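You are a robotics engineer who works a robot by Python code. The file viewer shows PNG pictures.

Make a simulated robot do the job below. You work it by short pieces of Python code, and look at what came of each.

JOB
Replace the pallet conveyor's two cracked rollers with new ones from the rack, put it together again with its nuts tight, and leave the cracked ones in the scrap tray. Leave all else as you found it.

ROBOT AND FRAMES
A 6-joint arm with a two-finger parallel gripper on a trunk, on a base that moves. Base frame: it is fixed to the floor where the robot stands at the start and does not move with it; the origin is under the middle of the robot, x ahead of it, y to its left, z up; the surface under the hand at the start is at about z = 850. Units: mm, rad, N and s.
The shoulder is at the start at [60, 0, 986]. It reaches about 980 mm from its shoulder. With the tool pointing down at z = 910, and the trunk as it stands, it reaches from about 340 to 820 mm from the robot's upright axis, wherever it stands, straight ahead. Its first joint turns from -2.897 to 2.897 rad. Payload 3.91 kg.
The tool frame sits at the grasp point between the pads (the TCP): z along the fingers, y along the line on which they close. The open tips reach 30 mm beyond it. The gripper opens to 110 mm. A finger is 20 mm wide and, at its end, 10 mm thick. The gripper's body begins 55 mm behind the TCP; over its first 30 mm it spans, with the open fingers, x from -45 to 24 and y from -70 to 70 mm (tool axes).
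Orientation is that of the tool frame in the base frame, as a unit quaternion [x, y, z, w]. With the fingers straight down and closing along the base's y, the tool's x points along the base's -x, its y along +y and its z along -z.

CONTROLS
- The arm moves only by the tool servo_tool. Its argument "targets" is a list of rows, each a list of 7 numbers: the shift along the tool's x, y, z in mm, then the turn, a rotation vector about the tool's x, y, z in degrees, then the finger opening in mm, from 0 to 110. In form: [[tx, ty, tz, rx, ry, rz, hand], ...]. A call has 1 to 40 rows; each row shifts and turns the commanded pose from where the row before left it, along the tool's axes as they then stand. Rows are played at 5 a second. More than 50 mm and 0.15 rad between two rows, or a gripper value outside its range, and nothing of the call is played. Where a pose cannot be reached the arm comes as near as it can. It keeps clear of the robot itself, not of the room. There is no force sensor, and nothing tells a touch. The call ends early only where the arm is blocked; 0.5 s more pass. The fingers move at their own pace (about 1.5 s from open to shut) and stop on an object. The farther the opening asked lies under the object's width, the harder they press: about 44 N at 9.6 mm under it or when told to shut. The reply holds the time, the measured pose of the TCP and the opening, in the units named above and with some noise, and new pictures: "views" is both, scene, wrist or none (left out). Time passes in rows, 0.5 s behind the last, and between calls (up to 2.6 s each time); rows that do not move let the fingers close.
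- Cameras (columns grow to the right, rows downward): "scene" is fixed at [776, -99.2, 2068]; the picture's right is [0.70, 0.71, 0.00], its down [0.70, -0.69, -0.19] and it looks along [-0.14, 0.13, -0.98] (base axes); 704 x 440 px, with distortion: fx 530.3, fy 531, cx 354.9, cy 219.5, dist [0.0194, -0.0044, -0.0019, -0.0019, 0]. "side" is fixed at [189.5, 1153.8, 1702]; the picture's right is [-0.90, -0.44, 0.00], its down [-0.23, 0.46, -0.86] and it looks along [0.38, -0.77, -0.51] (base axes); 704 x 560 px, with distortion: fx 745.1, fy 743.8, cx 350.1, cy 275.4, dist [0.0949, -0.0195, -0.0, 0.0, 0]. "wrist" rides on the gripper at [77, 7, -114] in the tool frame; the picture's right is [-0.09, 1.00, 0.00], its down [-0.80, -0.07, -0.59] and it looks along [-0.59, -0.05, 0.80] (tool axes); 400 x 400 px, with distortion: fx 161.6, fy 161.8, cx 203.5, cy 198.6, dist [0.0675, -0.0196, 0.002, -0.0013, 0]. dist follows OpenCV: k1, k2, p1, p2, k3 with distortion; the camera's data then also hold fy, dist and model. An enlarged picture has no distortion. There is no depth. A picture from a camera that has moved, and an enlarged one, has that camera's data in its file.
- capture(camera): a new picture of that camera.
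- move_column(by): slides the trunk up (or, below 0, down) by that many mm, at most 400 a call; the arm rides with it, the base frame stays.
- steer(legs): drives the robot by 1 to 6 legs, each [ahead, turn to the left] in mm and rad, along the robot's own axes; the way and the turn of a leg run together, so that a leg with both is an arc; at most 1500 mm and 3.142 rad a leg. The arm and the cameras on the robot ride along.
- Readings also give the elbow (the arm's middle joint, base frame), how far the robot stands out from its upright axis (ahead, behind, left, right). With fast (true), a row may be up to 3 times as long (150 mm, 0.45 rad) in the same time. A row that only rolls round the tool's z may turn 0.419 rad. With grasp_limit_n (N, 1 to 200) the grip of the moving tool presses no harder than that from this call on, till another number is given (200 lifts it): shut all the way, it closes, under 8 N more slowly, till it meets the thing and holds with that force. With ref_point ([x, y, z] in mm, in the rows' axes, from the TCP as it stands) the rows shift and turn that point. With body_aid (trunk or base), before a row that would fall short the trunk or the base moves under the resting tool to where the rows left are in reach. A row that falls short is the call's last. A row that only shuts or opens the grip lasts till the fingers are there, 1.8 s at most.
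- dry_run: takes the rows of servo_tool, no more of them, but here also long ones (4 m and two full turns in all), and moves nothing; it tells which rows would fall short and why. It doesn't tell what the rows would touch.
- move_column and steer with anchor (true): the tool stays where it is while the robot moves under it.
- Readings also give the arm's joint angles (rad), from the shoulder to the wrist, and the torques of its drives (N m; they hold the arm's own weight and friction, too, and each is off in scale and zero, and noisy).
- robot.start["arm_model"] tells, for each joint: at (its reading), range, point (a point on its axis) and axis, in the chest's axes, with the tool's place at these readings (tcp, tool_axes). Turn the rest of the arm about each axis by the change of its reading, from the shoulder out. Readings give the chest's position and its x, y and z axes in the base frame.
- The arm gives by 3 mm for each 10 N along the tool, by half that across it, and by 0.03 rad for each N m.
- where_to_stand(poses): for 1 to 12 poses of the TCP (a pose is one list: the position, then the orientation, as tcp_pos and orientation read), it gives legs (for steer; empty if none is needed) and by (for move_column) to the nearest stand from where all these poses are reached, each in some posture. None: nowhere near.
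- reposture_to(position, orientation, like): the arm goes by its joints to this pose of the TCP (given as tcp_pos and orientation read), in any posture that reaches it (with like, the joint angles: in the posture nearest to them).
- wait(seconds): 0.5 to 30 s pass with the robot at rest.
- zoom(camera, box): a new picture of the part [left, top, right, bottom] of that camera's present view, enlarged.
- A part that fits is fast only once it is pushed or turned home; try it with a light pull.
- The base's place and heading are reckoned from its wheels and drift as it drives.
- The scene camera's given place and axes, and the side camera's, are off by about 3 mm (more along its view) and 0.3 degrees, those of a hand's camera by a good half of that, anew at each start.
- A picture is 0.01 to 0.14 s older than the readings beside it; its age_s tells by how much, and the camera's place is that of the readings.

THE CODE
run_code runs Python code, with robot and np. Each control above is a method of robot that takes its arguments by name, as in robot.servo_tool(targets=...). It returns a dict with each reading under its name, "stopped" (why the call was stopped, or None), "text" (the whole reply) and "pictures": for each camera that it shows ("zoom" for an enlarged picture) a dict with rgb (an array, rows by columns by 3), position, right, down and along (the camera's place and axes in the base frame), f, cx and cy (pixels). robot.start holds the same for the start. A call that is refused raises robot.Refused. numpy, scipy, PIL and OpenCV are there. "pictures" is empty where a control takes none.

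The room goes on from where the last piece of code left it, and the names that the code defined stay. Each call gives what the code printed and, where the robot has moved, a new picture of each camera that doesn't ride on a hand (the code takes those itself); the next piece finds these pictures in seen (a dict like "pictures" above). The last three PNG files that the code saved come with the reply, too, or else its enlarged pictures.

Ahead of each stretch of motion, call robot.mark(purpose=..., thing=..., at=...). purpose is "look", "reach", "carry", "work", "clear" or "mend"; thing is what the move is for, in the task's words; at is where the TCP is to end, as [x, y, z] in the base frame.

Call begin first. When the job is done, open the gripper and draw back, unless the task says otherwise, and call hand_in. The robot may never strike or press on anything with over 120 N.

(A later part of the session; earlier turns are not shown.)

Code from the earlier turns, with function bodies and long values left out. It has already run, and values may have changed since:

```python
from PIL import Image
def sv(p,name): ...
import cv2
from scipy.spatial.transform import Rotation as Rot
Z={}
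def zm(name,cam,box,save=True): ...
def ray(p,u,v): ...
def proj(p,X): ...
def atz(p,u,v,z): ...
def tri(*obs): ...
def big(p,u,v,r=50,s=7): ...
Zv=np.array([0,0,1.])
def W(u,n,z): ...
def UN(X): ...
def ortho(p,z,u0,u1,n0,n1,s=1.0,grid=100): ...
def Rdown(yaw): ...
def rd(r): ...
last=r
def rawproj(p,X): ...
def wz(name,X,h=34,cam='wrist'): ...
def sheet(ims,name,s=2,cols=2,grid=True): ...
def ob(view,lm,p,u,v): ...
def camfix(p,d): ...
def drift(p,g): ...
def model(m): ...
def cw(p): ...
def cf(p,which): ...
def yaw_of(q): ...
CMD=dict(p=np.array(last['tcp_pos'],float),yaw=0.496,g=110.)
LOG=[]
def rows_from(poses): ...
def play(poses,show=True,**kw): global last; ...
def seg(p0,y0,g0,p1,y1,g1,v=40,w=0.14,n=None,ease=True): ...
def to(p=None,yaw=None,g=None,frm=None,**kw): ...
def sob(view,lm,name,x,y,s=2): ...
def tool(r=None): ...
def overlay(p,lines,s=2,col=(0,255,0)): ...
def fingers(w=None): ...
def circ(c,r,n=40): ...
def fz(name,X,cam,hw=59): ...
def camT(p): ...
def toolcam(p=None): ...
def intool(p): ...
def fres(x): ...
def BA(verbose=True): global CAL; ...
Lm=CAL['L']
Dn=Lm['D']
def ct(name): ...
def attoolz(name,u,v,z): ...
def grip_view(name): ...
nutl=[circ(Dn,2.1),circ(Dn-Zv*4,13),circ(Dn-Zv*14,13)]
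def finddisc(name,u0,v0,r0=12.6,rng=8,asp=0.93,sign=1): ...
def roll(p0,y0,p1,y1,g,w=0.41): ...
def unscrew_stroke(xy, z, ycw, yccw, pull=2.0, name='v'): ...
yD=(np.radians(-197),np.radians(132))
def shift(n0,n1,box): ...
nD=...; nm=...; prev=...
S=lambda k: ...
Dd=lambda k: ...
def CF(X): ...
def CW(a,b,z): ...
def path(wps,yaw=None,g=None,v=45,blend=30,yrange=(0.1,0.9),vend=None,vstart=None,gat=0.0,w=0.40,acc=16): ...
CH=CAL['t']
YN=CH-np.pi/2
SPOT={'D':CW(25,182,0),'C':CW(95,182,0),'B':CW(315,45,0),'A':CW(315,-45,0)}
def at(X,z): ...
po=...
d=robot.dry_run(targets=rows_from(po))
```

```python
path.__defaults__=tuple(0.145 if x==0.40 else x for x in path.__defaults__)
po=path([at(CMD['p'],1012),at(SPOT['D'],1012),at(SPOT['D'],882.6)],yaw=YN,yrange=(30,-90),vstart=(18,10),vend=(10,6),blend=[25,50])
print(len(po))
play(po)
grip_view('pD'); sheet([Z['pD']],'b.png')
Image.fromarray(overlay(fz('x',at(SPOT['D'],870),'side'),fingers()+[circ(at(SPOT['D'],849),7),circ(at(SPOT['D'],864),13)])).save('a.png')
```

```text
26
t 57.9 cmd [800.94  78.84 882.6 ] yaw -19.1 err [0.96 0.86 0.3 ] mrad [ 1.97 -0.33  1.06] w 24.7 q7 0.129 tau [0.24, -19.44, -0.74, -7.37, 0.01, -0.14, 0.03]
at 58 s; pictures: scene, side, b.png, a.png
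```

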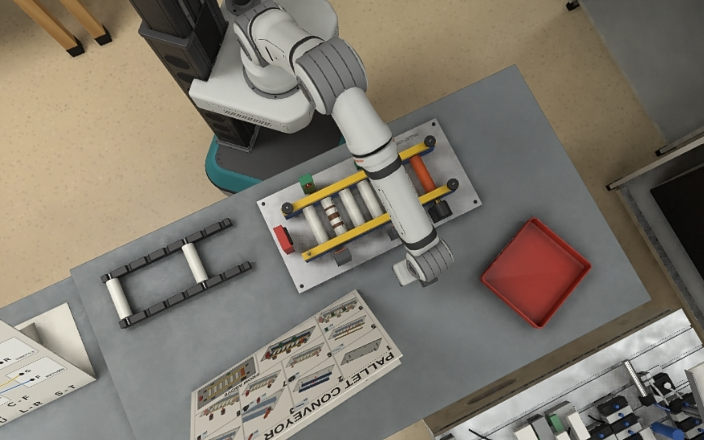

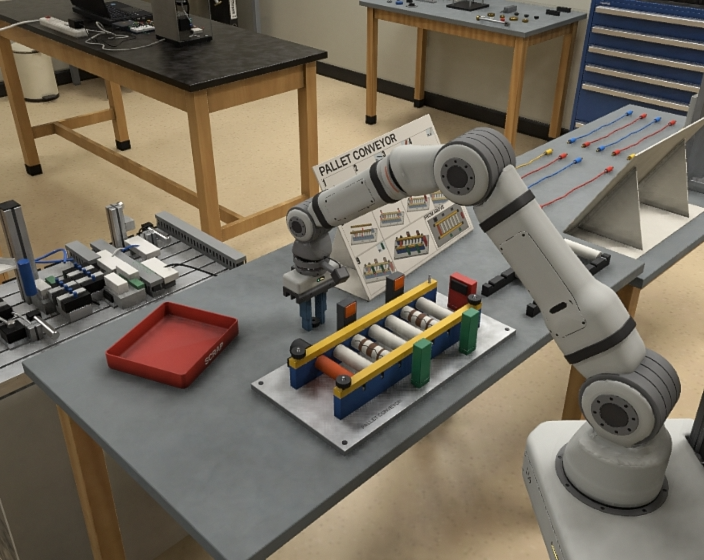

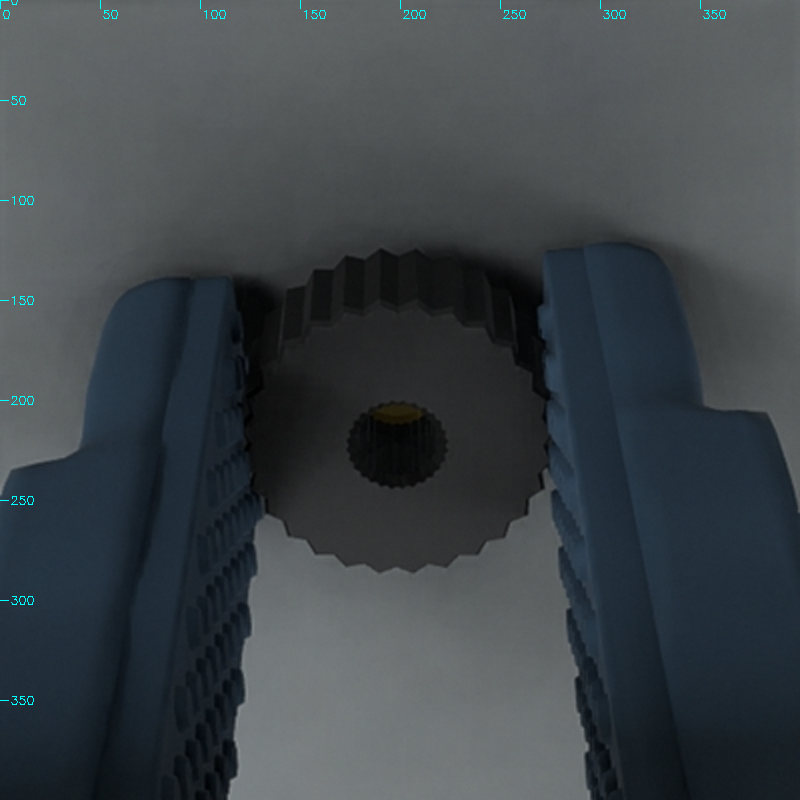

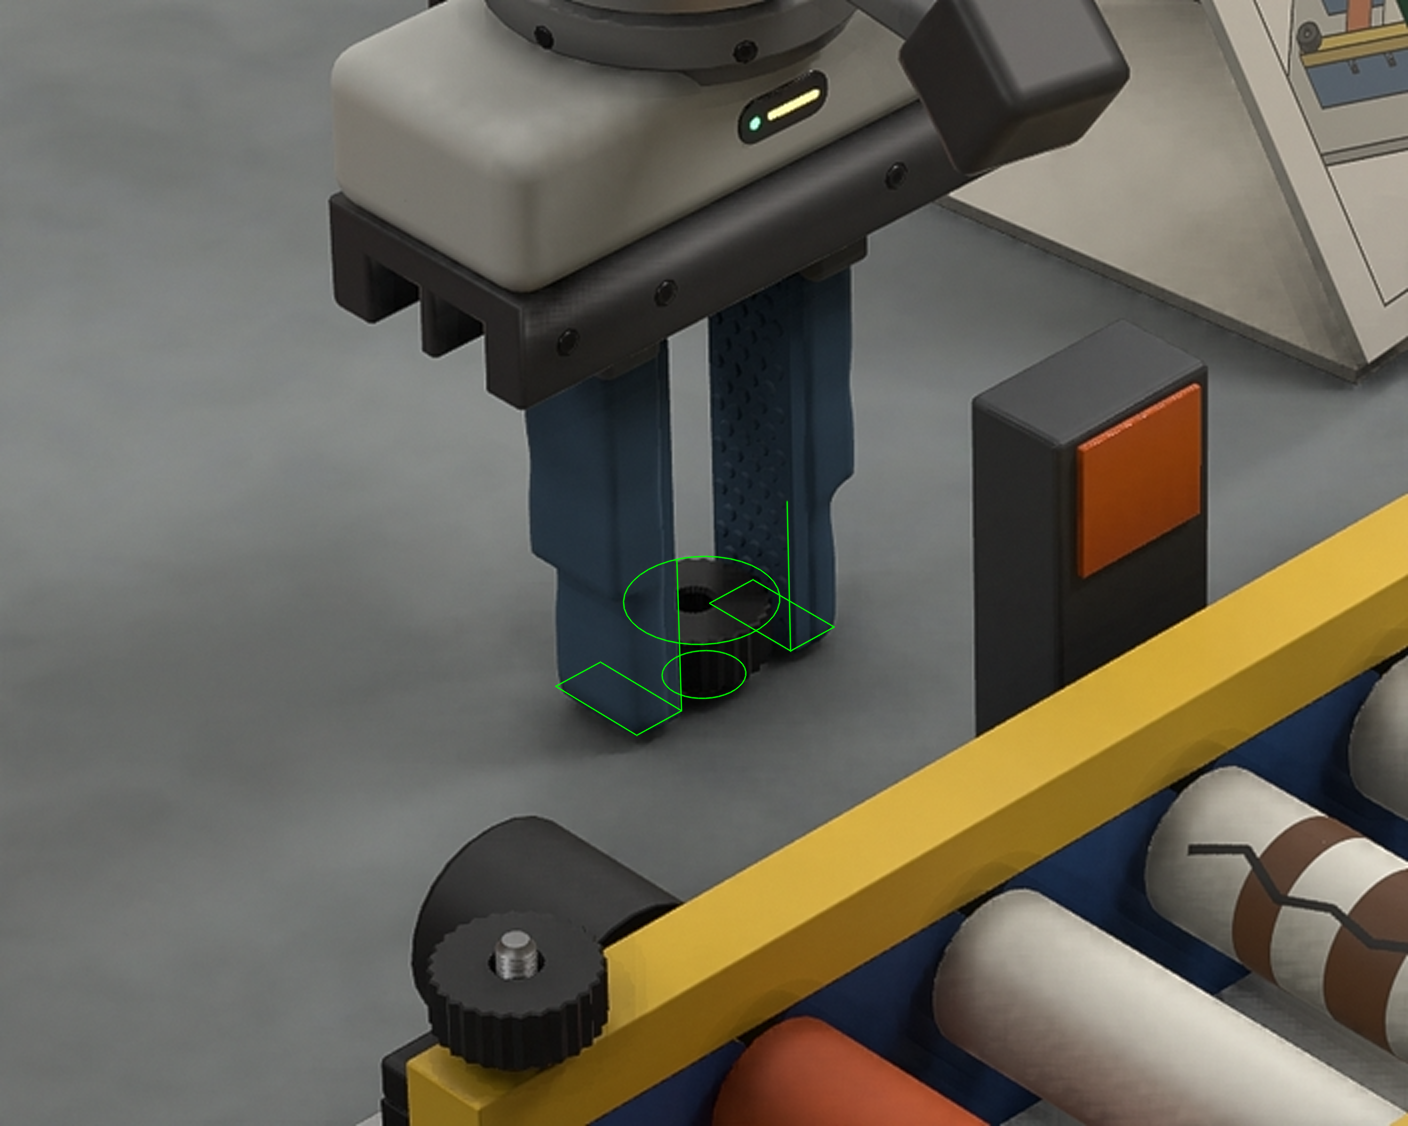

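```python
BIAS=np.array([0.2,0.9,-0.5])
SH=np.array([156.4+60*np.cos(0.496),170.5+60*np.sin(0.496)])
def yr(X):
    h=np.arctan2(X[1]-SH[1],X[0]-SH[0]); return (h-2.90,h+2.90)
PUT={'D':(CMD['p'].copy(),CMD['yaw'])}
robot.mark(purpose='clear',thing='nut',at=CMD['p'].tolist())
play([(CMD['p'].copy(),CMD['yaw'],40.)]); grip_view('rD')
Cn=Lm['C']; G={'C':at(Cn-BIAS,953.3),'D':np.array([615.6,-69.7,953.2])}
robot.mark(purpose='reach',thing='nut',at=G['C'].tolist())
po=path([at(CMD['p'],1010),at(G['C'],1010),G['C']],yaw=yr(Cn)[0],yrange=(80,-25),vend=(20,10),blend=[45,25]); print(len(po))
play(po); grip_view('c0')
sheet([Z['rD'],Z['c0']],'b.png'); d=finddisc('c0',197,228,12.1,10,sign=0); print(d,attoolz('c0',d[1],d[2],14.3))
```

```text
t 58.6 cmd [800.94  78.84 882.6 ] yaw -19.1 err [1.16 0.86 0.  ] mrad [ 1.97 -0.33  1.06] w 40.4 q7 0.129 tau [0.28, -20.07, -0.89, -6.83, 0.06, -0.06, 0.05] 
28
t 64.7 cmd [511.45 -33.71 953.3 ] yaw -203.6 err [-0.15  0.61 -0.1 ] mrad [ 1.96 -0.41 -2.38] w 40.4 q7 2.892 tau [0.59, -9.3, -0.74, -6.41, 0.06, -0.17, -0.01] 
[  4.06 192.5  227.25  12.1 ] [ 0.2  -0.84 14.3 ]
at 65 s; pictures: scene, side, b.png
```

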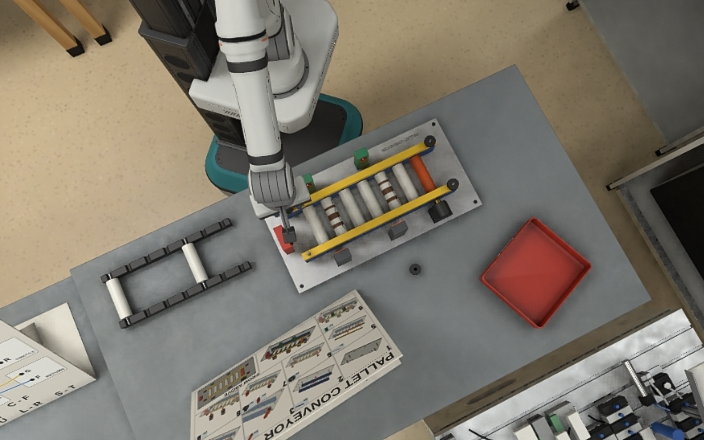

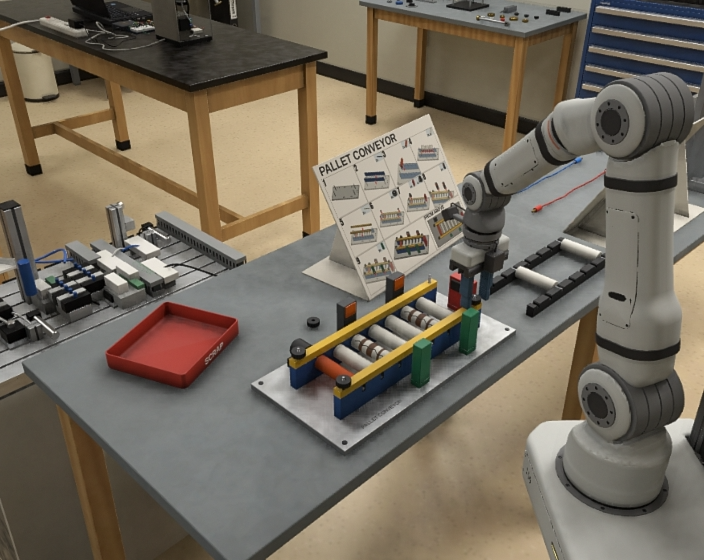

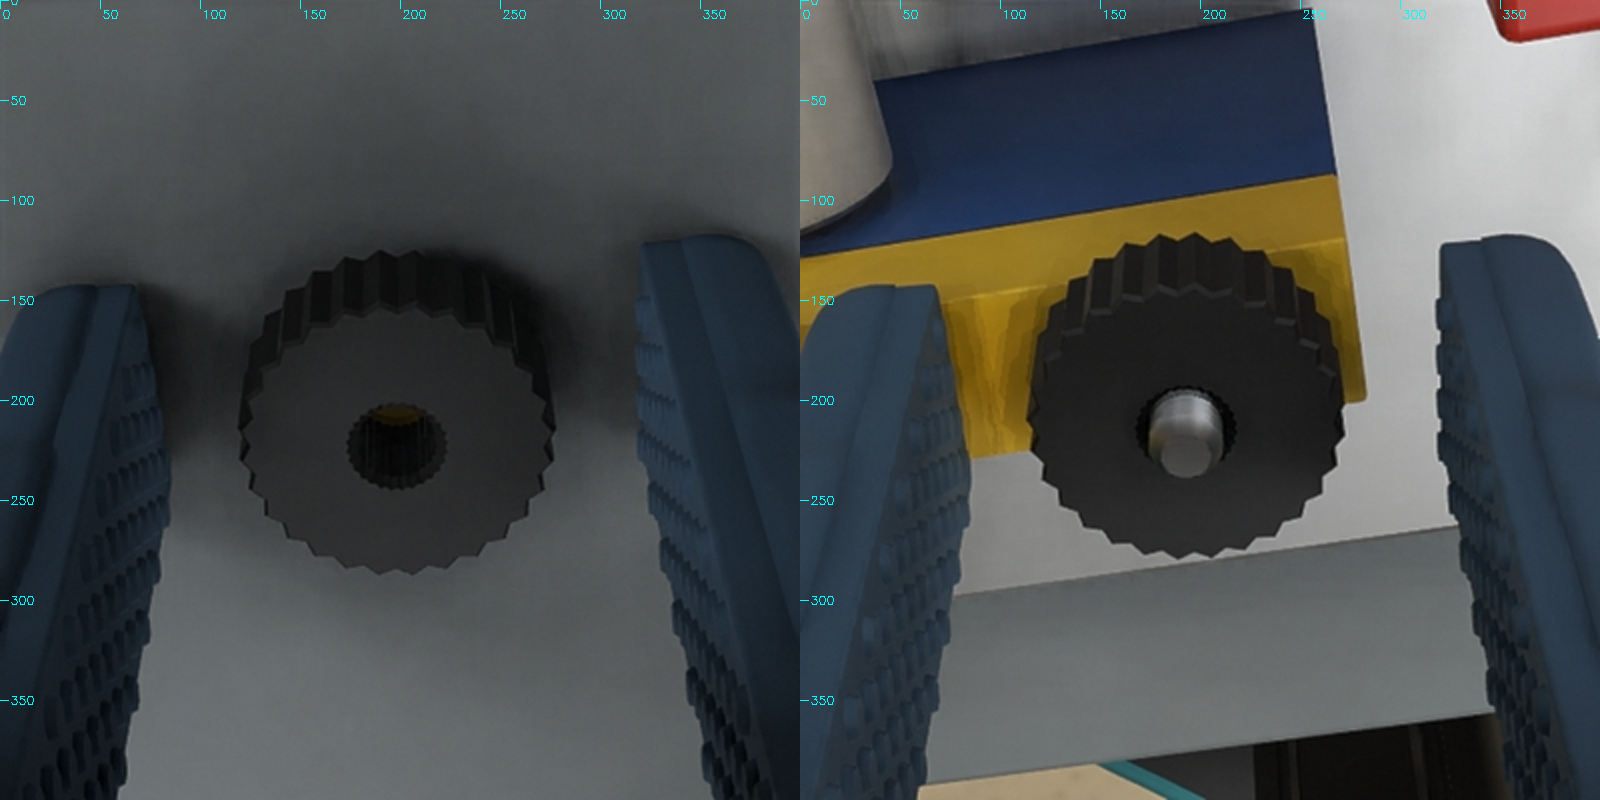

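```python
def unscrew(k,nstrokes=5):
    X=G[k]; ycw,yccw=yr(Lm[k]); robot.mark(purpose='work',thing='nut',at=(X+[0,0,7]).tolist())
    tr=(yccw-ycw)/2/np.pi
    for i in range(nstrokes):
        p0=X+[0,0,i*tr]; y=CMD['yaw']; po=[]
        if i>0: po=[(CMD['p'].copy(),y,37.)]+roll(CMD['p'],y,p0,ycw,37.)
        po+=[(p0,ycw,0.)]+roll(p0,ycw,p0+[0,0,tr+(2.6 if i==nstrokes-1 else 0.2)],yccw,0.)
        play(po); grip_view('%s_%d'%(k,i))
    sheet([Z['%s_%d'%(k,i)] for i in (nstrokes-2,nstrokes-1)],'b.png')
    Xs=Lm[k]; Image.fromarray(overlay(fz('x',Xs+Zv*10,'side'),[circ(Xs,2.1),circ(Xs-Zv*4,13)])[400:900,400:1000]).save('a.png')
ob('c0','C','c0',d[1],d[2]); ob('v3','D','v3D',195.25,229.5); ob('v5','D','v5D',197.5,227.75); ob('v6','D','v6D',197.75,226); ob('v7','D','v7D',198,222); ob('s3','D','sD3',197.75,220.25)
G['C']=G['C']+Rdown(CMD['yaw'])@np.array([0.15,-0.6,0])
unscrew('C')
```

```text
t 68.9 cmd [511.83 -33.22 954.42] yaw 128.7 err [-0.73  1.22 -0.62] mrad [ 2.67  0.94 -0.38] w 24.6 q7 -2.904 tau [0.15, -9.78, -0.84, -5.99, 0.03, -0.32, 0.11] 
t 77.4 cmd [511.83 -33.22 955.35] yaw 128.7 err [-0.43  0.92  0.25] mrad [ 0.94 -2.67 -0.38] w 24.3 q7 -2.906 tau [0.51, -9.43, -0.79, -6.67, -0.03, -0.05, -0.01] 
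t 86.3 cmd [511.83 -33.22 956.27] yaw 128.7 err [ 0.67  1.12 -0.07] mrad [-0.87 -1.8  -0.38] w 24.4 q7 -2.904 tau [0.57, -10.24, -0.61, -5.77, 0.08, 0.42, -0.06] 
t 95.1 cmd [511.83 -33.22 957.19] yaw 128.7 err [-0.13  1.12 -0.29] mrad [-0.87 -1.8  -2.19] w 24.5 q7 -2.902 tau [0.28, -10.26, -0.97, -7.32, 0.08, -0.2, 0.08] 
t 103.5 cmd [511.83 -33.22 960.52] yaw 128.7 err [-0.73  0.02  0.28] mrad [-1.8   0.87 -0.38] w 24.5 q7 -2.902 tau [0.57, -8.67, -0.66, -6.53, 0.13, -0.09, 0.0]
at 104 s; pictures: scene, side, b.png, a.png
```

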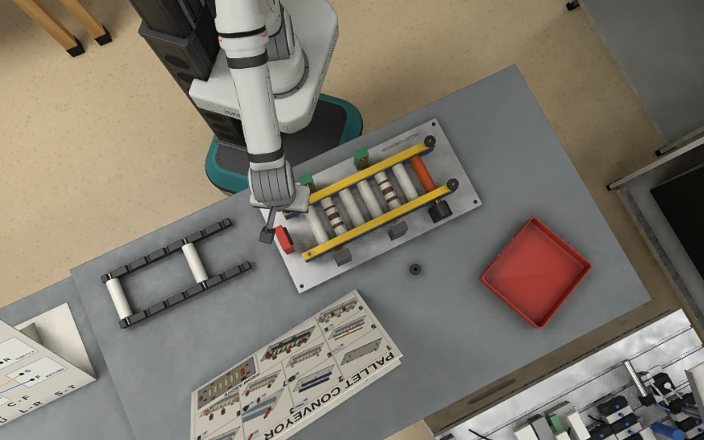

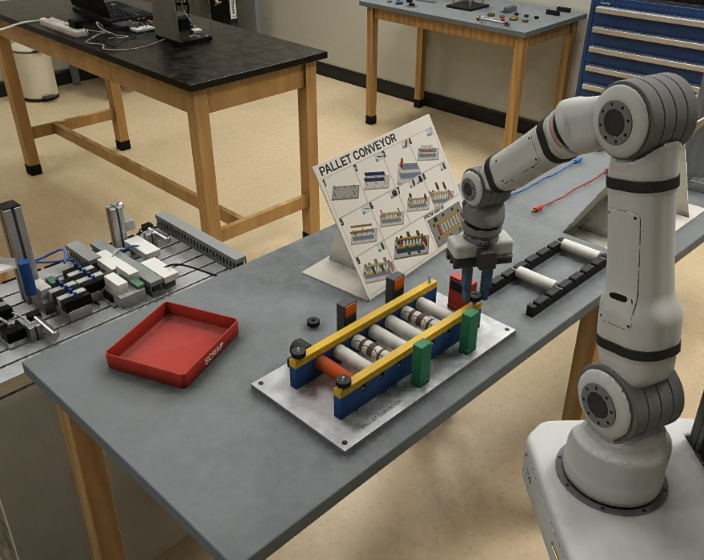

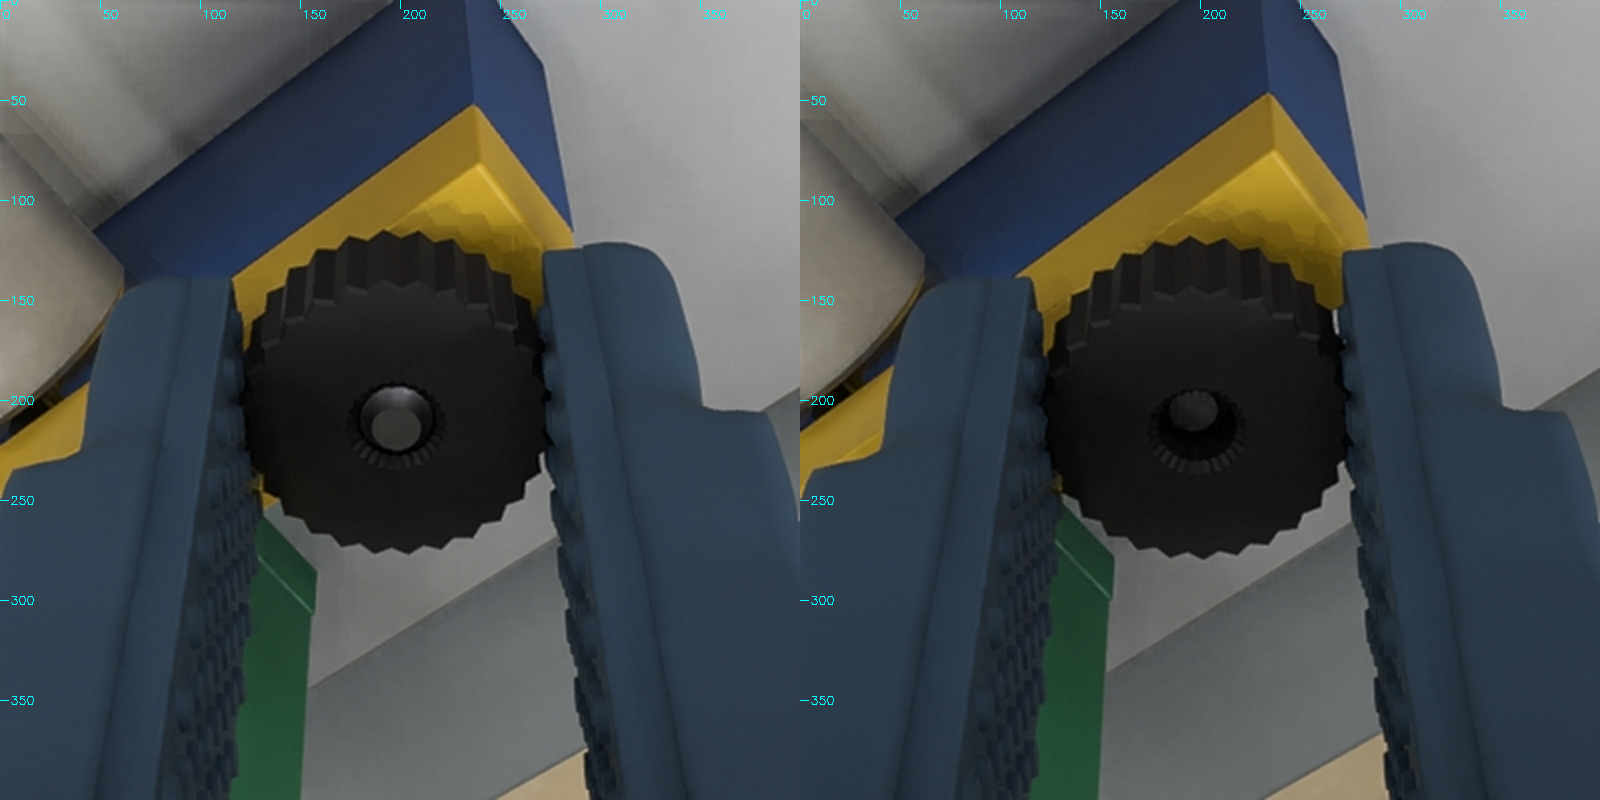

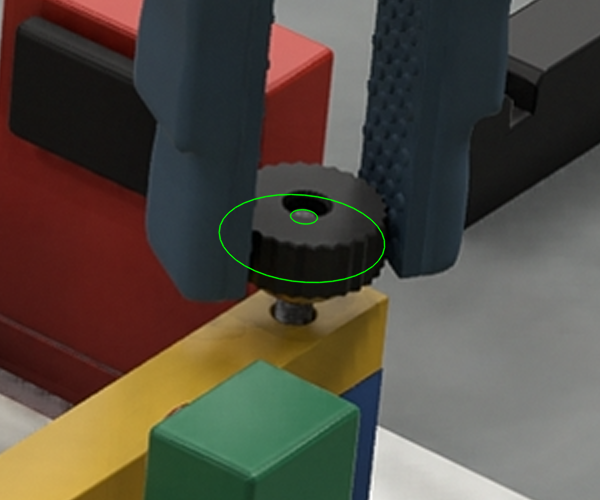

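```python
def put_nut(k,z=882.9,yaw=None):
    yaw=YN if yaw is None else yaw
    robot.mark(purpose='carry',thing='nut',at=at(SPOT[k],z).tolist())
    play(path([at(CMD['p'],1010),at(SPOT[k],1010),at(SPOT[k],z)],yaw=yaw,yrange=(30,-90),vstart=(18,10),vend=(10,6),blend=[25,50]))
    grip_view('p'+k); PUT[k]=(CMD['p'].copy(),CMD['yaw'])
    robot.mark(purpose='clear',thing='nut',at=CMD['p'].tolist())
    play([(CMD['p'].copy(),CMD['yaw'],40.)]); grip_view('r'+k)
def reach_nut(k):
    G[k]=at(Lm[k]-BIAS,953.3)
    robot.mark(purpose='reach',thing='nut',at=G[k].tolist())
    play(path([at(CMD['p'],1005),at(G[k],1005),G[k]],yaw=yr(Lm[k])[0],yrange=(70,-25),vend=(20,10),blend=[45,25])); grip_view(k+'0')
    d=finddisc(k+'0',197,228,12.1,16,sign=0); e=attoolz(k+'0',d[1],d[2],14.5); print(d,e); return d,e
put_nut('C'); d,e=reach_nut('B')
sheet([Z['pC'],Z['rC'],Z['B0']],'b.png',s=1,cols=3)
```

```text
t 109.1 cmd [823.8 145.  882.9] yaw -19.1 err [0.7 0.5 1.3] mrad [-0.99 -5.92  1.06] w 24.5 q7 0.246 tau [0.37, -20.32, -0.43, -7.22, 0.02, -0.18, 0.04] 
t 109.8 cmd [823.8 145.  882.9] yaw -19.1 err [0.6 0.3 1. ] mrad [ 1.97 -0.33  1.06] w 40.0 q7 0.243 tau [0.58, -20.88, -0.78, -6.92, 0.07, -0.05, -0.03] 
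t 115.0 cmd [729.65 261.2  953.3 ] yaw -159.3 err [-0.95  0.6   1.5 ] mrad [-2.86 -6.63  2.09] w 40.0 q7 2.897 tau [0.21, -15.64, -0.75, -7.11, 0.03, -0.11, 0.05] 
[  9.92 195.25 221.    12.1 ] [ 1.19 -0.31 14.5 ]
at 115 s; pictures: scene, side, b.png
```

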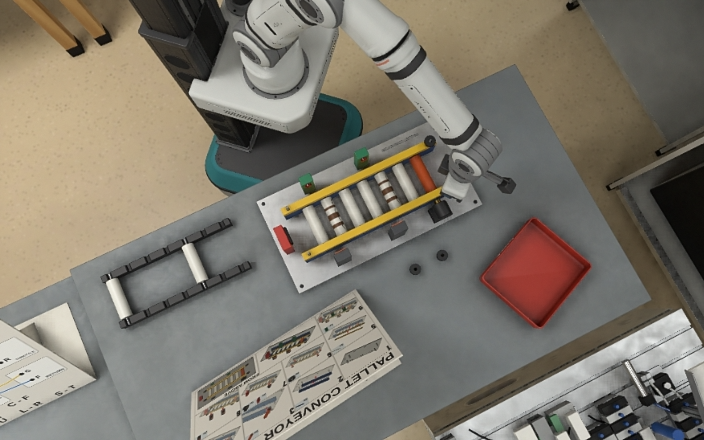

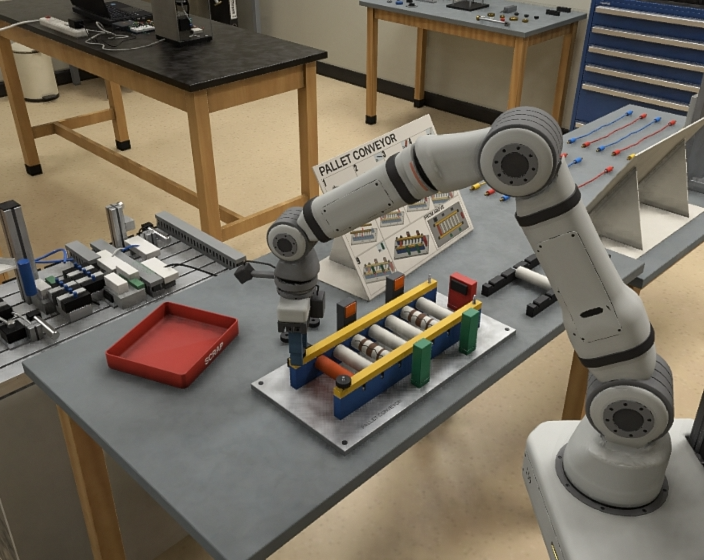

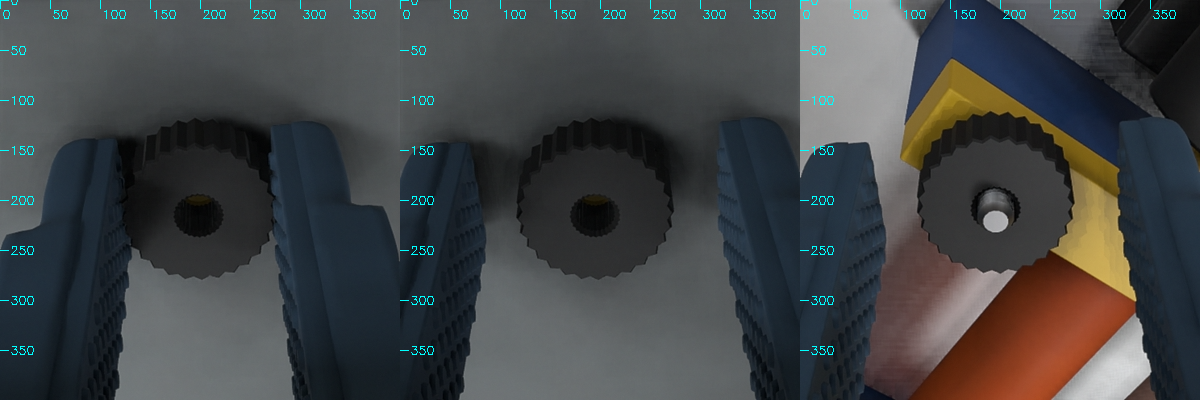

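```python
ob('B0','B','B0',d[1],d[2]); BA(); Lm=CAL['L']
Xs=Lm['B']; t,R=toolcam(); print(t-CMD['p'],Rot.from_matrix(R@Rdown(CMD['yaw']).T).as_rotvec()*1e3, last['chest position'])
def fingers_at(t,R,w):
    return [[t+R@np.array(v) for v in[(10,sg*w/2,0),(10,sg*w/2,30),(-10,sg*w/2,30),(-10,sg*(w/2+10),30),(10,sg*(w/2+10),30),(10,sg*w/2,30)]] for sg in(1,-1)]
Image.fromarray(overlay(fz('x',Xs+Zv*10,'side'),fingers_at(CMD['p']+BIAS,Rdown(CMD['yaw']),40)+[circ(Xs,2.1),circ(Xs-Zv*4,13)],3)[500:1400,700:1500]).save('a.png')
```

```text
cost 28.24782116331114 nobs 28 maxres 0.7657181984288856
m [621.02 114.72 938.78  -6.36 174.9   54.94 222.   104.75  75.64] +- [0.37 0.31 1.12 1.85 0.21 0.1  0.33 0.2  0.34]
w [-0.39 -0.49 -2.64  1.97  1.96  0.54] +- [0.3  0.67 0.95 1.75 1.75 1.67]
fg [ 9.42  0.59 29.45] +- [0.49 0.21 0.67]
{'A': array([626.22, 297.97, 938.78]), 'B': array([730.07, 262.08, 938.78]), 'C': array([511.96, -32.64, 938.78]), 'D': array([615.82, -68.54, 938.78])}
[ 0.   -0.06  0.83] [-3.06 -4.57  4.79] [155.9, 172.4, 985.4]
at 115 s; pictures: a.png
```

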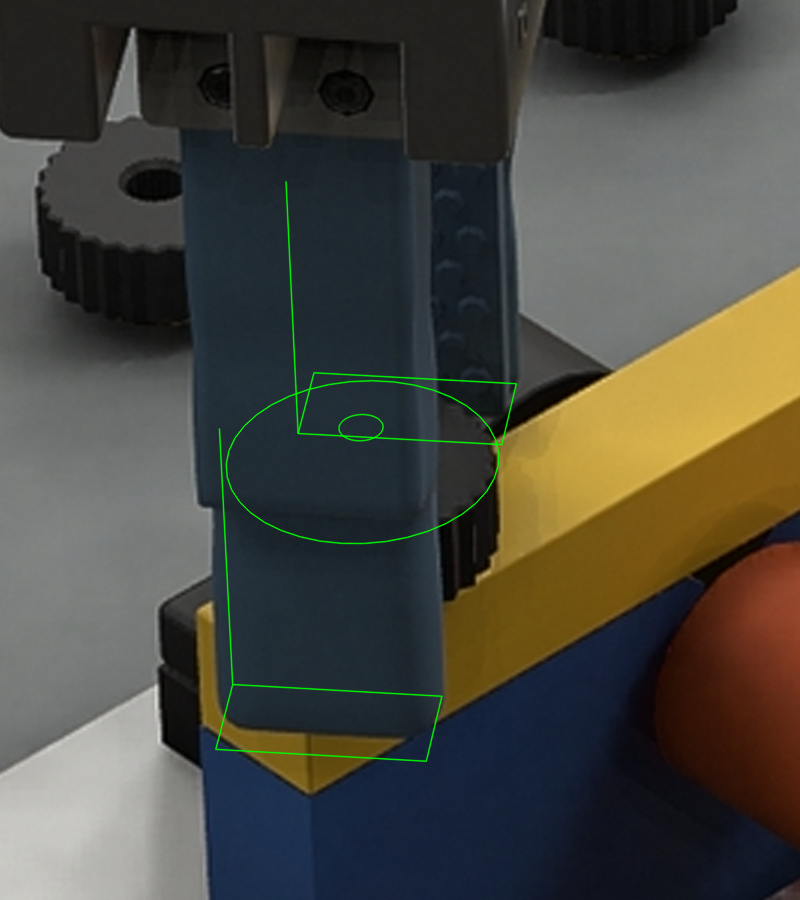

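```python
G['B']=G['B']+Rdown(CMD['yaw'])@np.array([0.3,-0.3,0.6])
unscrew('B')
```

```text
t 119.2 cmd [729.83 261.59 953.82] yaw 173.1 err [-0.43  1.41  1.68] mrad [ 1.88 -2.12  5.09] w 24.7 q7 -2.908 tau [1.57, -15.37, -0.87, -7.81, -0.24, -0.49, -0.06] 
t 127.5 cmd [729.83 261.59 954.75] yaw 173.1 err [0.97 0.21 1.85] mrad [0.   0.   7.09] w 24.6 q7 -2.908 tau [0.45, -15.82, -0.63, -7.14, 0.08, -0.18, 0.0] 
t 135.8 cmd [729.83 261.59 955.67] yaw 173.1 err [0.37 0.81 2.03] mrad [-0.24 -3.99  5.09] w 24.5 q7 -2.906 tau [-0.81, -15.34, -0.83, -6.53, 0.53, 0.31, -0.02] 
t 143.8 cmd [729.83 261.59 956.59] yaw 173.1 err [0.57 0.71 1.61] mrad [ 5.87 -2.36  1.1 ] w 24.2 q7 -2.909 tau [1.75, -16.77, -0.88, -6.9, -0.4, 0.22, 0.07] 
t 152.1 cmd [729.83 261.59 959.92] yaw 173.1 err [ 0.07 -0.29  2.58] mrad [-0.24 -3.99  7.09] w 24.2 q7 -2.909 tau [0.12, -14.94, -0.63, -7.17, 0.15, -0.2, 0.08]
at 152 s; pictures: scene, side, b.png, a.png
```

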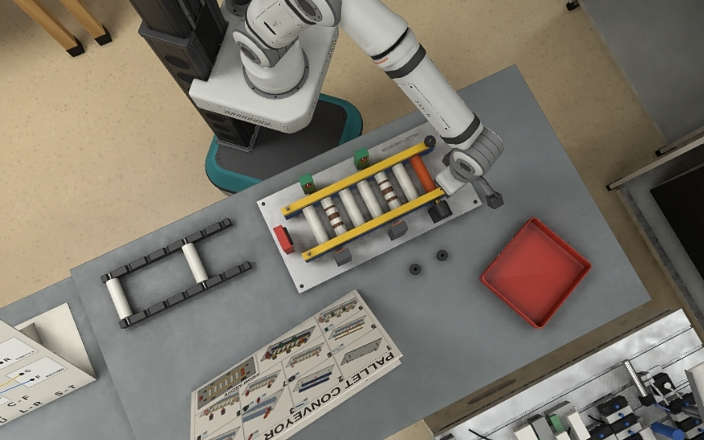

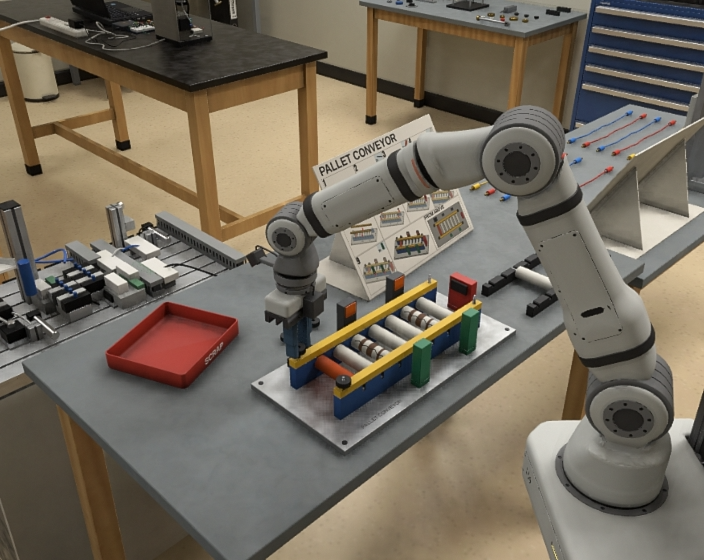

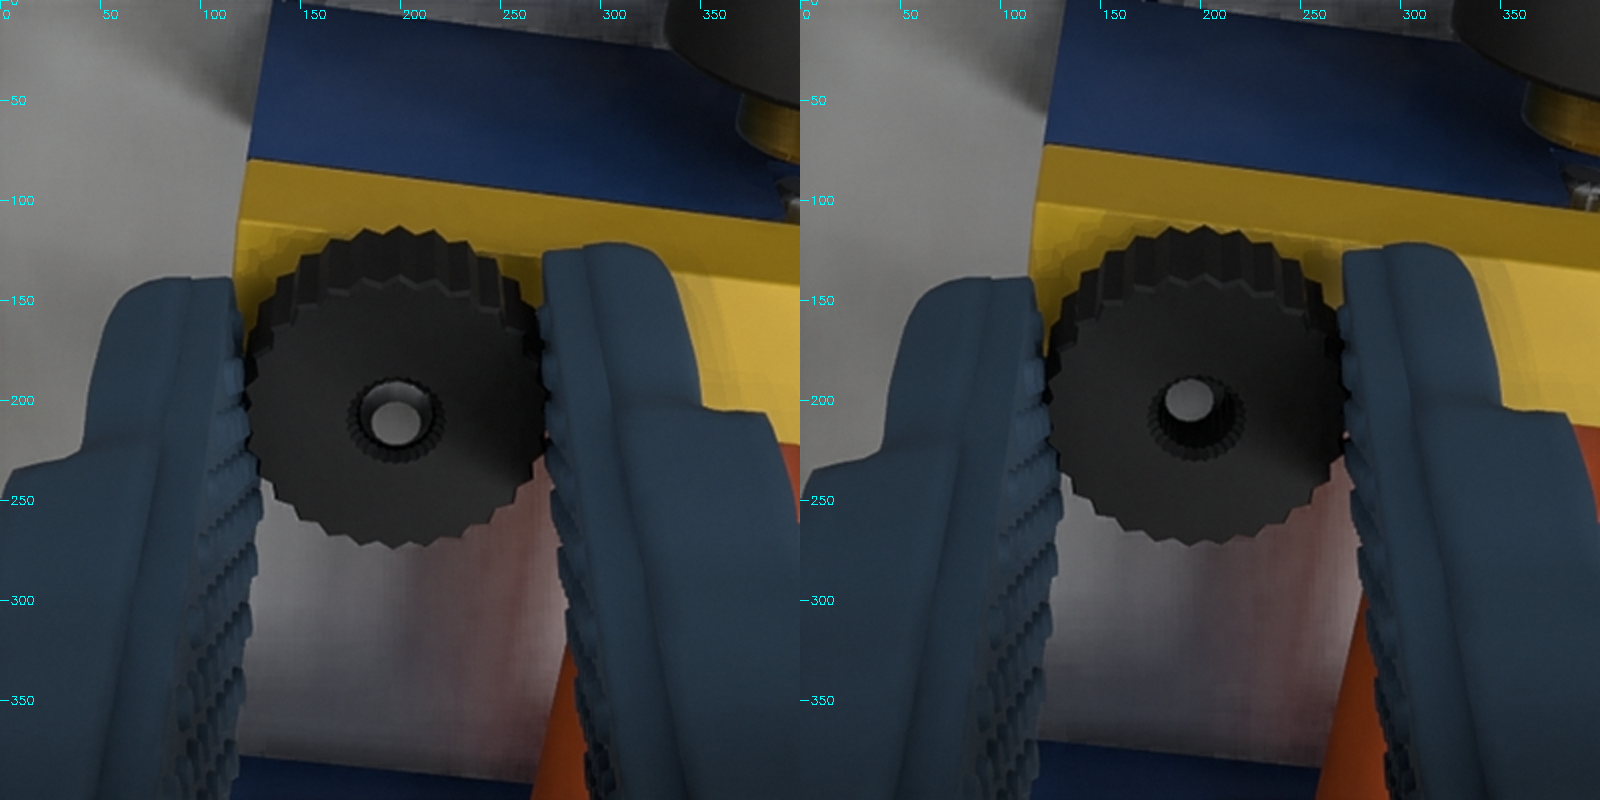

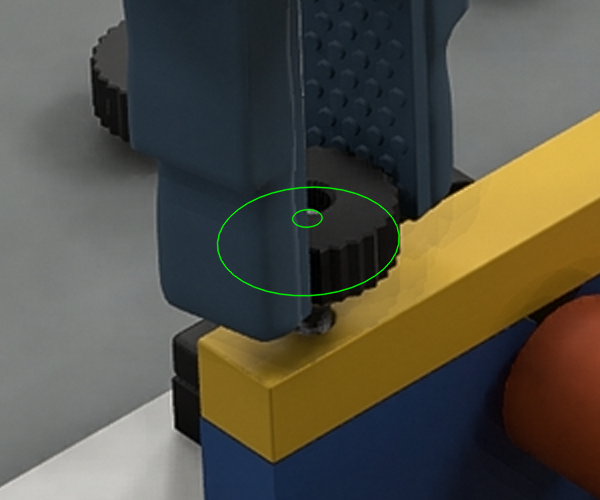

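```python
put_nut('B',882.5)
BIAS=np.array([0.2,0.7,1.3])
def reach_nut(k):
    G[k]=at(Lm[k],953.0)-BIAS
    robot.mark(purpose='reach',thing='nut',at=G[k].tolist())
    play(path([at(CMD['p'],1005),at(G[k],1005),G[k]],yaw=yr(Lm[k])[0],yrange=(70,-25),vend=(20,10),blend=[45,25])); grip_view(k+'0')
    d=finddisc(k+'0',197,228,12.1,16,sign=0); e=attoolz(k+'0',d[1],d[2],14.5); print(d,e); return d,e
d,e=reach_nut('A')
sheet([Z['pB'],Z['rB'],Z['A0']],'b.png',s=1,cols=3); t,R=toolcam(); print(t-CMD['p'])
```

```text
t 158.8 cmd [766.16 397.68 882.5 ] yaw -19.1 err [-0.96  0.92  3.3 ] mrad [-2.3  -1.64  3.37] w 24.2 q7 0.672 tau [0.79, -19.76, -0.78, -6.78, 0.12, -0.06, -0.01] 
t 159.3 cmd [766.16 397.68 882.5 ] yaw -19.1 err [-0.86  1.02  3.1 ] mrad [-2.3  -1.64  3.37] w 40.5 q7 0.672 tau [0.47, -18.95, -0.81, -7.04, 0.02, -0.08, 0.01] 
t 164.1 cmd [626.02 297.27 951.7 ] yaw -152.8 err [-0.82  0.93  3.9 ] mrad [0.   0.   6.28] w 40.5 q7 2.892 tau [0.09, -11.28, -0.93, -6.2, 0.09, -0.23, 0.0] 
[ 10.49 198.5  221.25  12.1 ] [ 1.03  0.22 14.5 ]
[0.12 0.72 4.05]
at 164 s; pictures: scene, side, b.png
```

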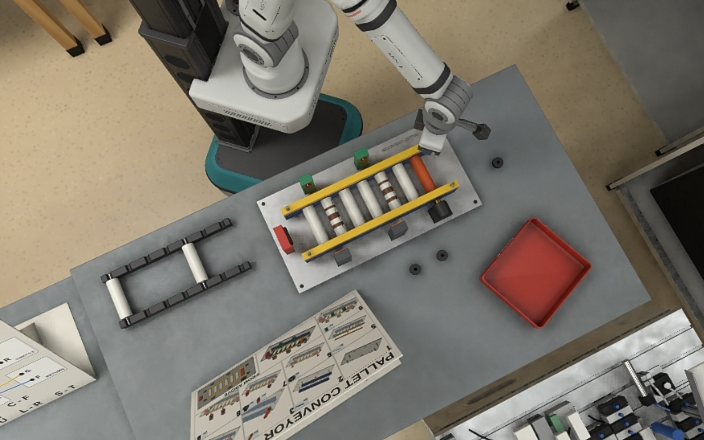

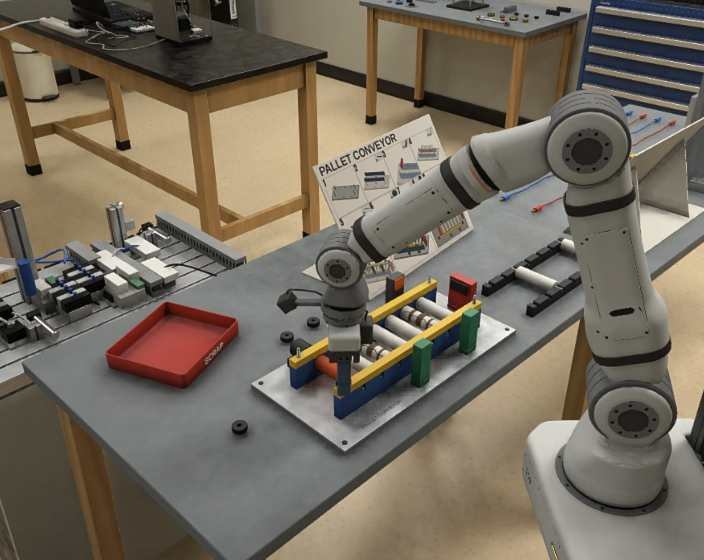

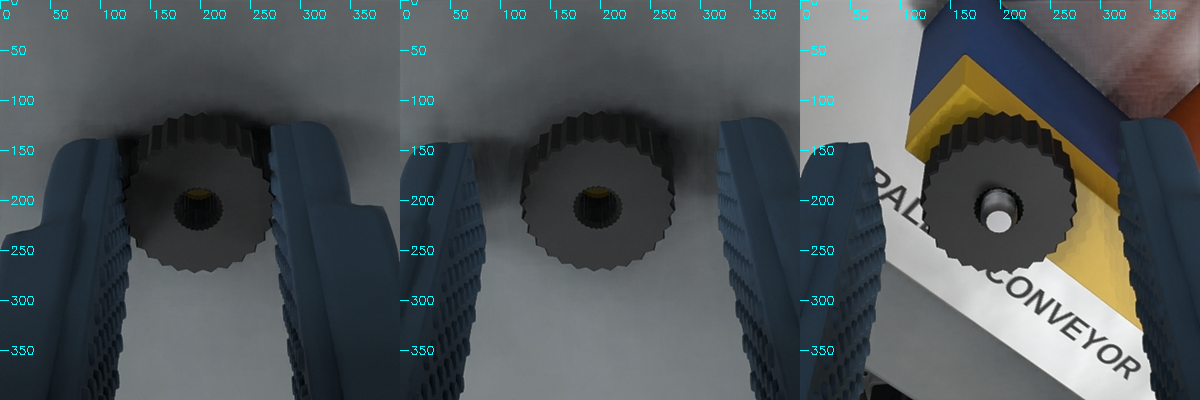

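```python
for l in LOG: print(l[0],l[1],round(np.degrees(l[2])),l[3],l[4])
print(last['text'])
```

```text
9.2 [ 625.    0. 1030.] -85 [ 0.   0.8 -1.1] [1.35 1.47 1.85]
13.2 [616.05 -69.19 985.  ] -195 [-0.05  2.09 -0.5 ] [ 5.69 -2.77  3.17]
14.4 [615.75 -69.91 953.01] -195 [-0.85 -0.29 -1.21] [ 5.95 -0.78  3.17]
15.2 [615.75 -69.91 953.01] -195 [-0.75  0.01 -1.31] [ 5.95 -0.78  3.17]
17.8 [615.75 -69.51 954.01] -15 [ 1.05  0.51 -0.71] [0.26 1.98 3.17]
20.0 [615.75 -69.51 955.81] 132 [ 0.35  1.31 -2.61] [ 1.01 -2.64  8.01]
28.2 [615.6  -69.7  957.11] 132 [-0.3   1.1  -1.61] [0.81 1.83 3.54]
36.1 [615.6  -69.7  957.94] 132 [-0.1   0.8  -2.04] [ 0.    0.   -0.93]
44.3 [615.6  -69.7  958.86] 132 [ 0.7   1.5  -3.06] [ 1.83 -0.81  3.54]
52.3 [615.6  -69.7  959.77] 132 [ 0.3   0.2  -0.37] [-3.45 -2.84 -2.75]
57.9 [800.94  78.84 882.6 ] -19 [0.96 0.86 0.3 ] [ 1.97 -0.33  1.06]
58.6 [800.94  78.84 882.6 ] -19 [1.16 0.86 0.  ] [ 1.97 -0.33  1.06]
64.7 [511.45 -33.71 953.3 ] -204 [-0.15  0.61 -0.1 ] [ 1.96 -0.41 -2.38]
68.9 [511.83 -33.22 954.42] 129 [-0.73  1.22 -0.62] [ 2.67  0.94 -0.38]
77.4 [511.83 -33.22 955.35] 129 [-0.43  0.92  0.25] [ 0.94 -2.67 -0.38]
86.3 [511.83 -33.22 956.27] 129 [ 0.67  1.12 -0.07] [-0.87 -1.8  -0.38]
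95.1 [511.83 -33.22 957.19] 129 [-0.13  1.12 -0.29] [-0.87 -1.8  -2.19]
103.5 [511.83 -33.22 960.52] 129 [-0.73  0.02  0.28] [-1.8   0.87 -0.38]
109.1 [823.8 145.  882.9] -19 [0.7 0.5 1.3] [-0.99 -5.92  1.06]
109.8 [823.8 145.  882.9] -19 [0.6 0.3 1. ] [ 1.97 -0.33  1.06]
115.0 [729.65 261.2  953.3 ] -159 [-0.95  0.6   1.5 ] [-2.86 -6.63  2.09]
119.2 [729.83 261.59 953.82] 173 [-0.43  1.41  1.68] [ 1.88 -2.12  5.09]
127.5 [729.83 261.59 954.75] 173 [0.97 0.21 1.85] [0.   0.   7.09]
135.8 [729.83 261.59 955.67] 173 [0.37 0.81 2.03] [-0.24 -3.99  5.09]
143.8 [729.83 261.59 956.59] 173 [0.57 0.71 1.61] [ 5.87 -2.36  1.1 ]
152.1 [729.83 261.59 959.92] 173 [ 0.07 -0.29  2.58] [-0.24 -3.99  7.09]
158.8 [766.16 397.68 882.5 ] -19 [-0.96  0.92  3.3 ] [-2.3  -1.64  3.37]
159.3 [766.16 397.68 882.5 ] -19 [-0.86  1.02  3.1 ] [-2.3  -1.64  3.37]
164.1 [626.02 297.27 951.7 ] -153 [-0.82  0.93  3.9 ] [0.   0.   6.28]
time: 164.1
tcp_pos: [625.2, 298.2, 955.6]
orientation: [0.971, 0.238, 0.0, 0.0]
gripper_width: 40.5
joint angles: [0.265, 0.208, 0.0, 2.063, 0.0, 0.867, 2.892]
joint torques: [0.09, -11.28, -0.93, -6.2, 0.09, -0.23, 0.0]
elbow: [326.2, 227.8, 1371.2]
joints allow a turn about the tool's z of: [0.0, -5.76]
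trunk travel left (down, up): [-411.0, 199.0]
robot x, y, heading: [156.4, 169.5, 0.496]
stands out: [575.0, 260.0, 263.0, 263.0]
chest position: [158.1, 171.8, 985.9]
chest axes: [[0.8793, 0.4763, -0.0002], [-0.4763, 0.8793, 0.0], [0.0002, 0.0001, 1.0]]
at 164 s; pictures: none, as the robot has not moved
```

```python
def meas():
    t,R=toolcam(); t2,R2=tool()
    y=np.mean([(np.arctan2(-r[1,0],-r[0,0])-CMD['yaw']+np.pi)%(2*np.pi)-np.pi for r in(R,R2)])
    return (t+t2)/2-CMD['p'],y
def sync(k=(0.35,0.35,0.7)):
    e,y=meas(); CMD['p']=CMD['p']+e*np.array(k); print('  sync',e,'yaw mrad %.1f'%(y*1e3))
CMD['p']=CMD['p']+[0,0.8,3.9]; CMD['yaw']+=0.003; BIAS=np.zeros(3)
ob('A0','A','A0',d[1],d[2]); BA(False); Lm=CAL['L']; print(Lm['A'],attoolz('A0',d[1],d[2],16.8))
G['A']=at(CMD['p'],953.1)+Rdown(CMD['yaw'])@np.array([-0.2,0.15,0]); print(G['A'])
unscrew('A')
```

```text
[626.11 297.91 938.83] [-0.33  0.11 16.8 ]
[625.91 297.84 953.1 ]
t 167.8 cmd [625.91 297.84 954.22] yaw 179.5 err [-1.01  0.16 -3.22] mrad [ 4.   -0.02  2.8 ] w 24.1 q7 -2.911 tau [2.56, -12.45, -0.98, -7.1, -0.85, -0.28, -0.05] 
t 176.3 cmd [625.91 297.84 955.15] yaw 179.5 err [-1.61 -0.04 -2.05] mrad [0.  0.  4.8] w 24.5 q7 -2.908 tau [2.47, -11.95, -0.52, -7.0, -0.55, -0.15, -0.02] 
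t 184.5 cmd [625.91 297.84 956.07] yaw 179.5 err [-1.31 -0.14 -0.07] mrad [4.01 1.98 2.8 ] w 24.5 q7 -2.911 tau [0.65, -11.32, -0.76, -6.81, -0.14, -0.55, 0.05] 
t 193.0 cmd [625.91 297.84 956.99] yaw 179.5 err [-0.61  0.36  0.01] mrad [0.01 2.   6.8 ] w 24.6 q7 -2.913 tau [2.35, -11.45, -0.88, -5.88, -0.37, -0.01, 0.0] 
t 201.3 cmd [625.91 297.84 960.32] yaw 179.5 err [ 0.99 -0.44 -0.32] mrad [-4.    0.02  4.8 ] w 24.0 q7 -2.902 tau [0.09, -12.06, -0.57, -6.62, 0.17, -0.17, 0.03]
at 201 s; pictures: scene, side, b.png, a.png
```

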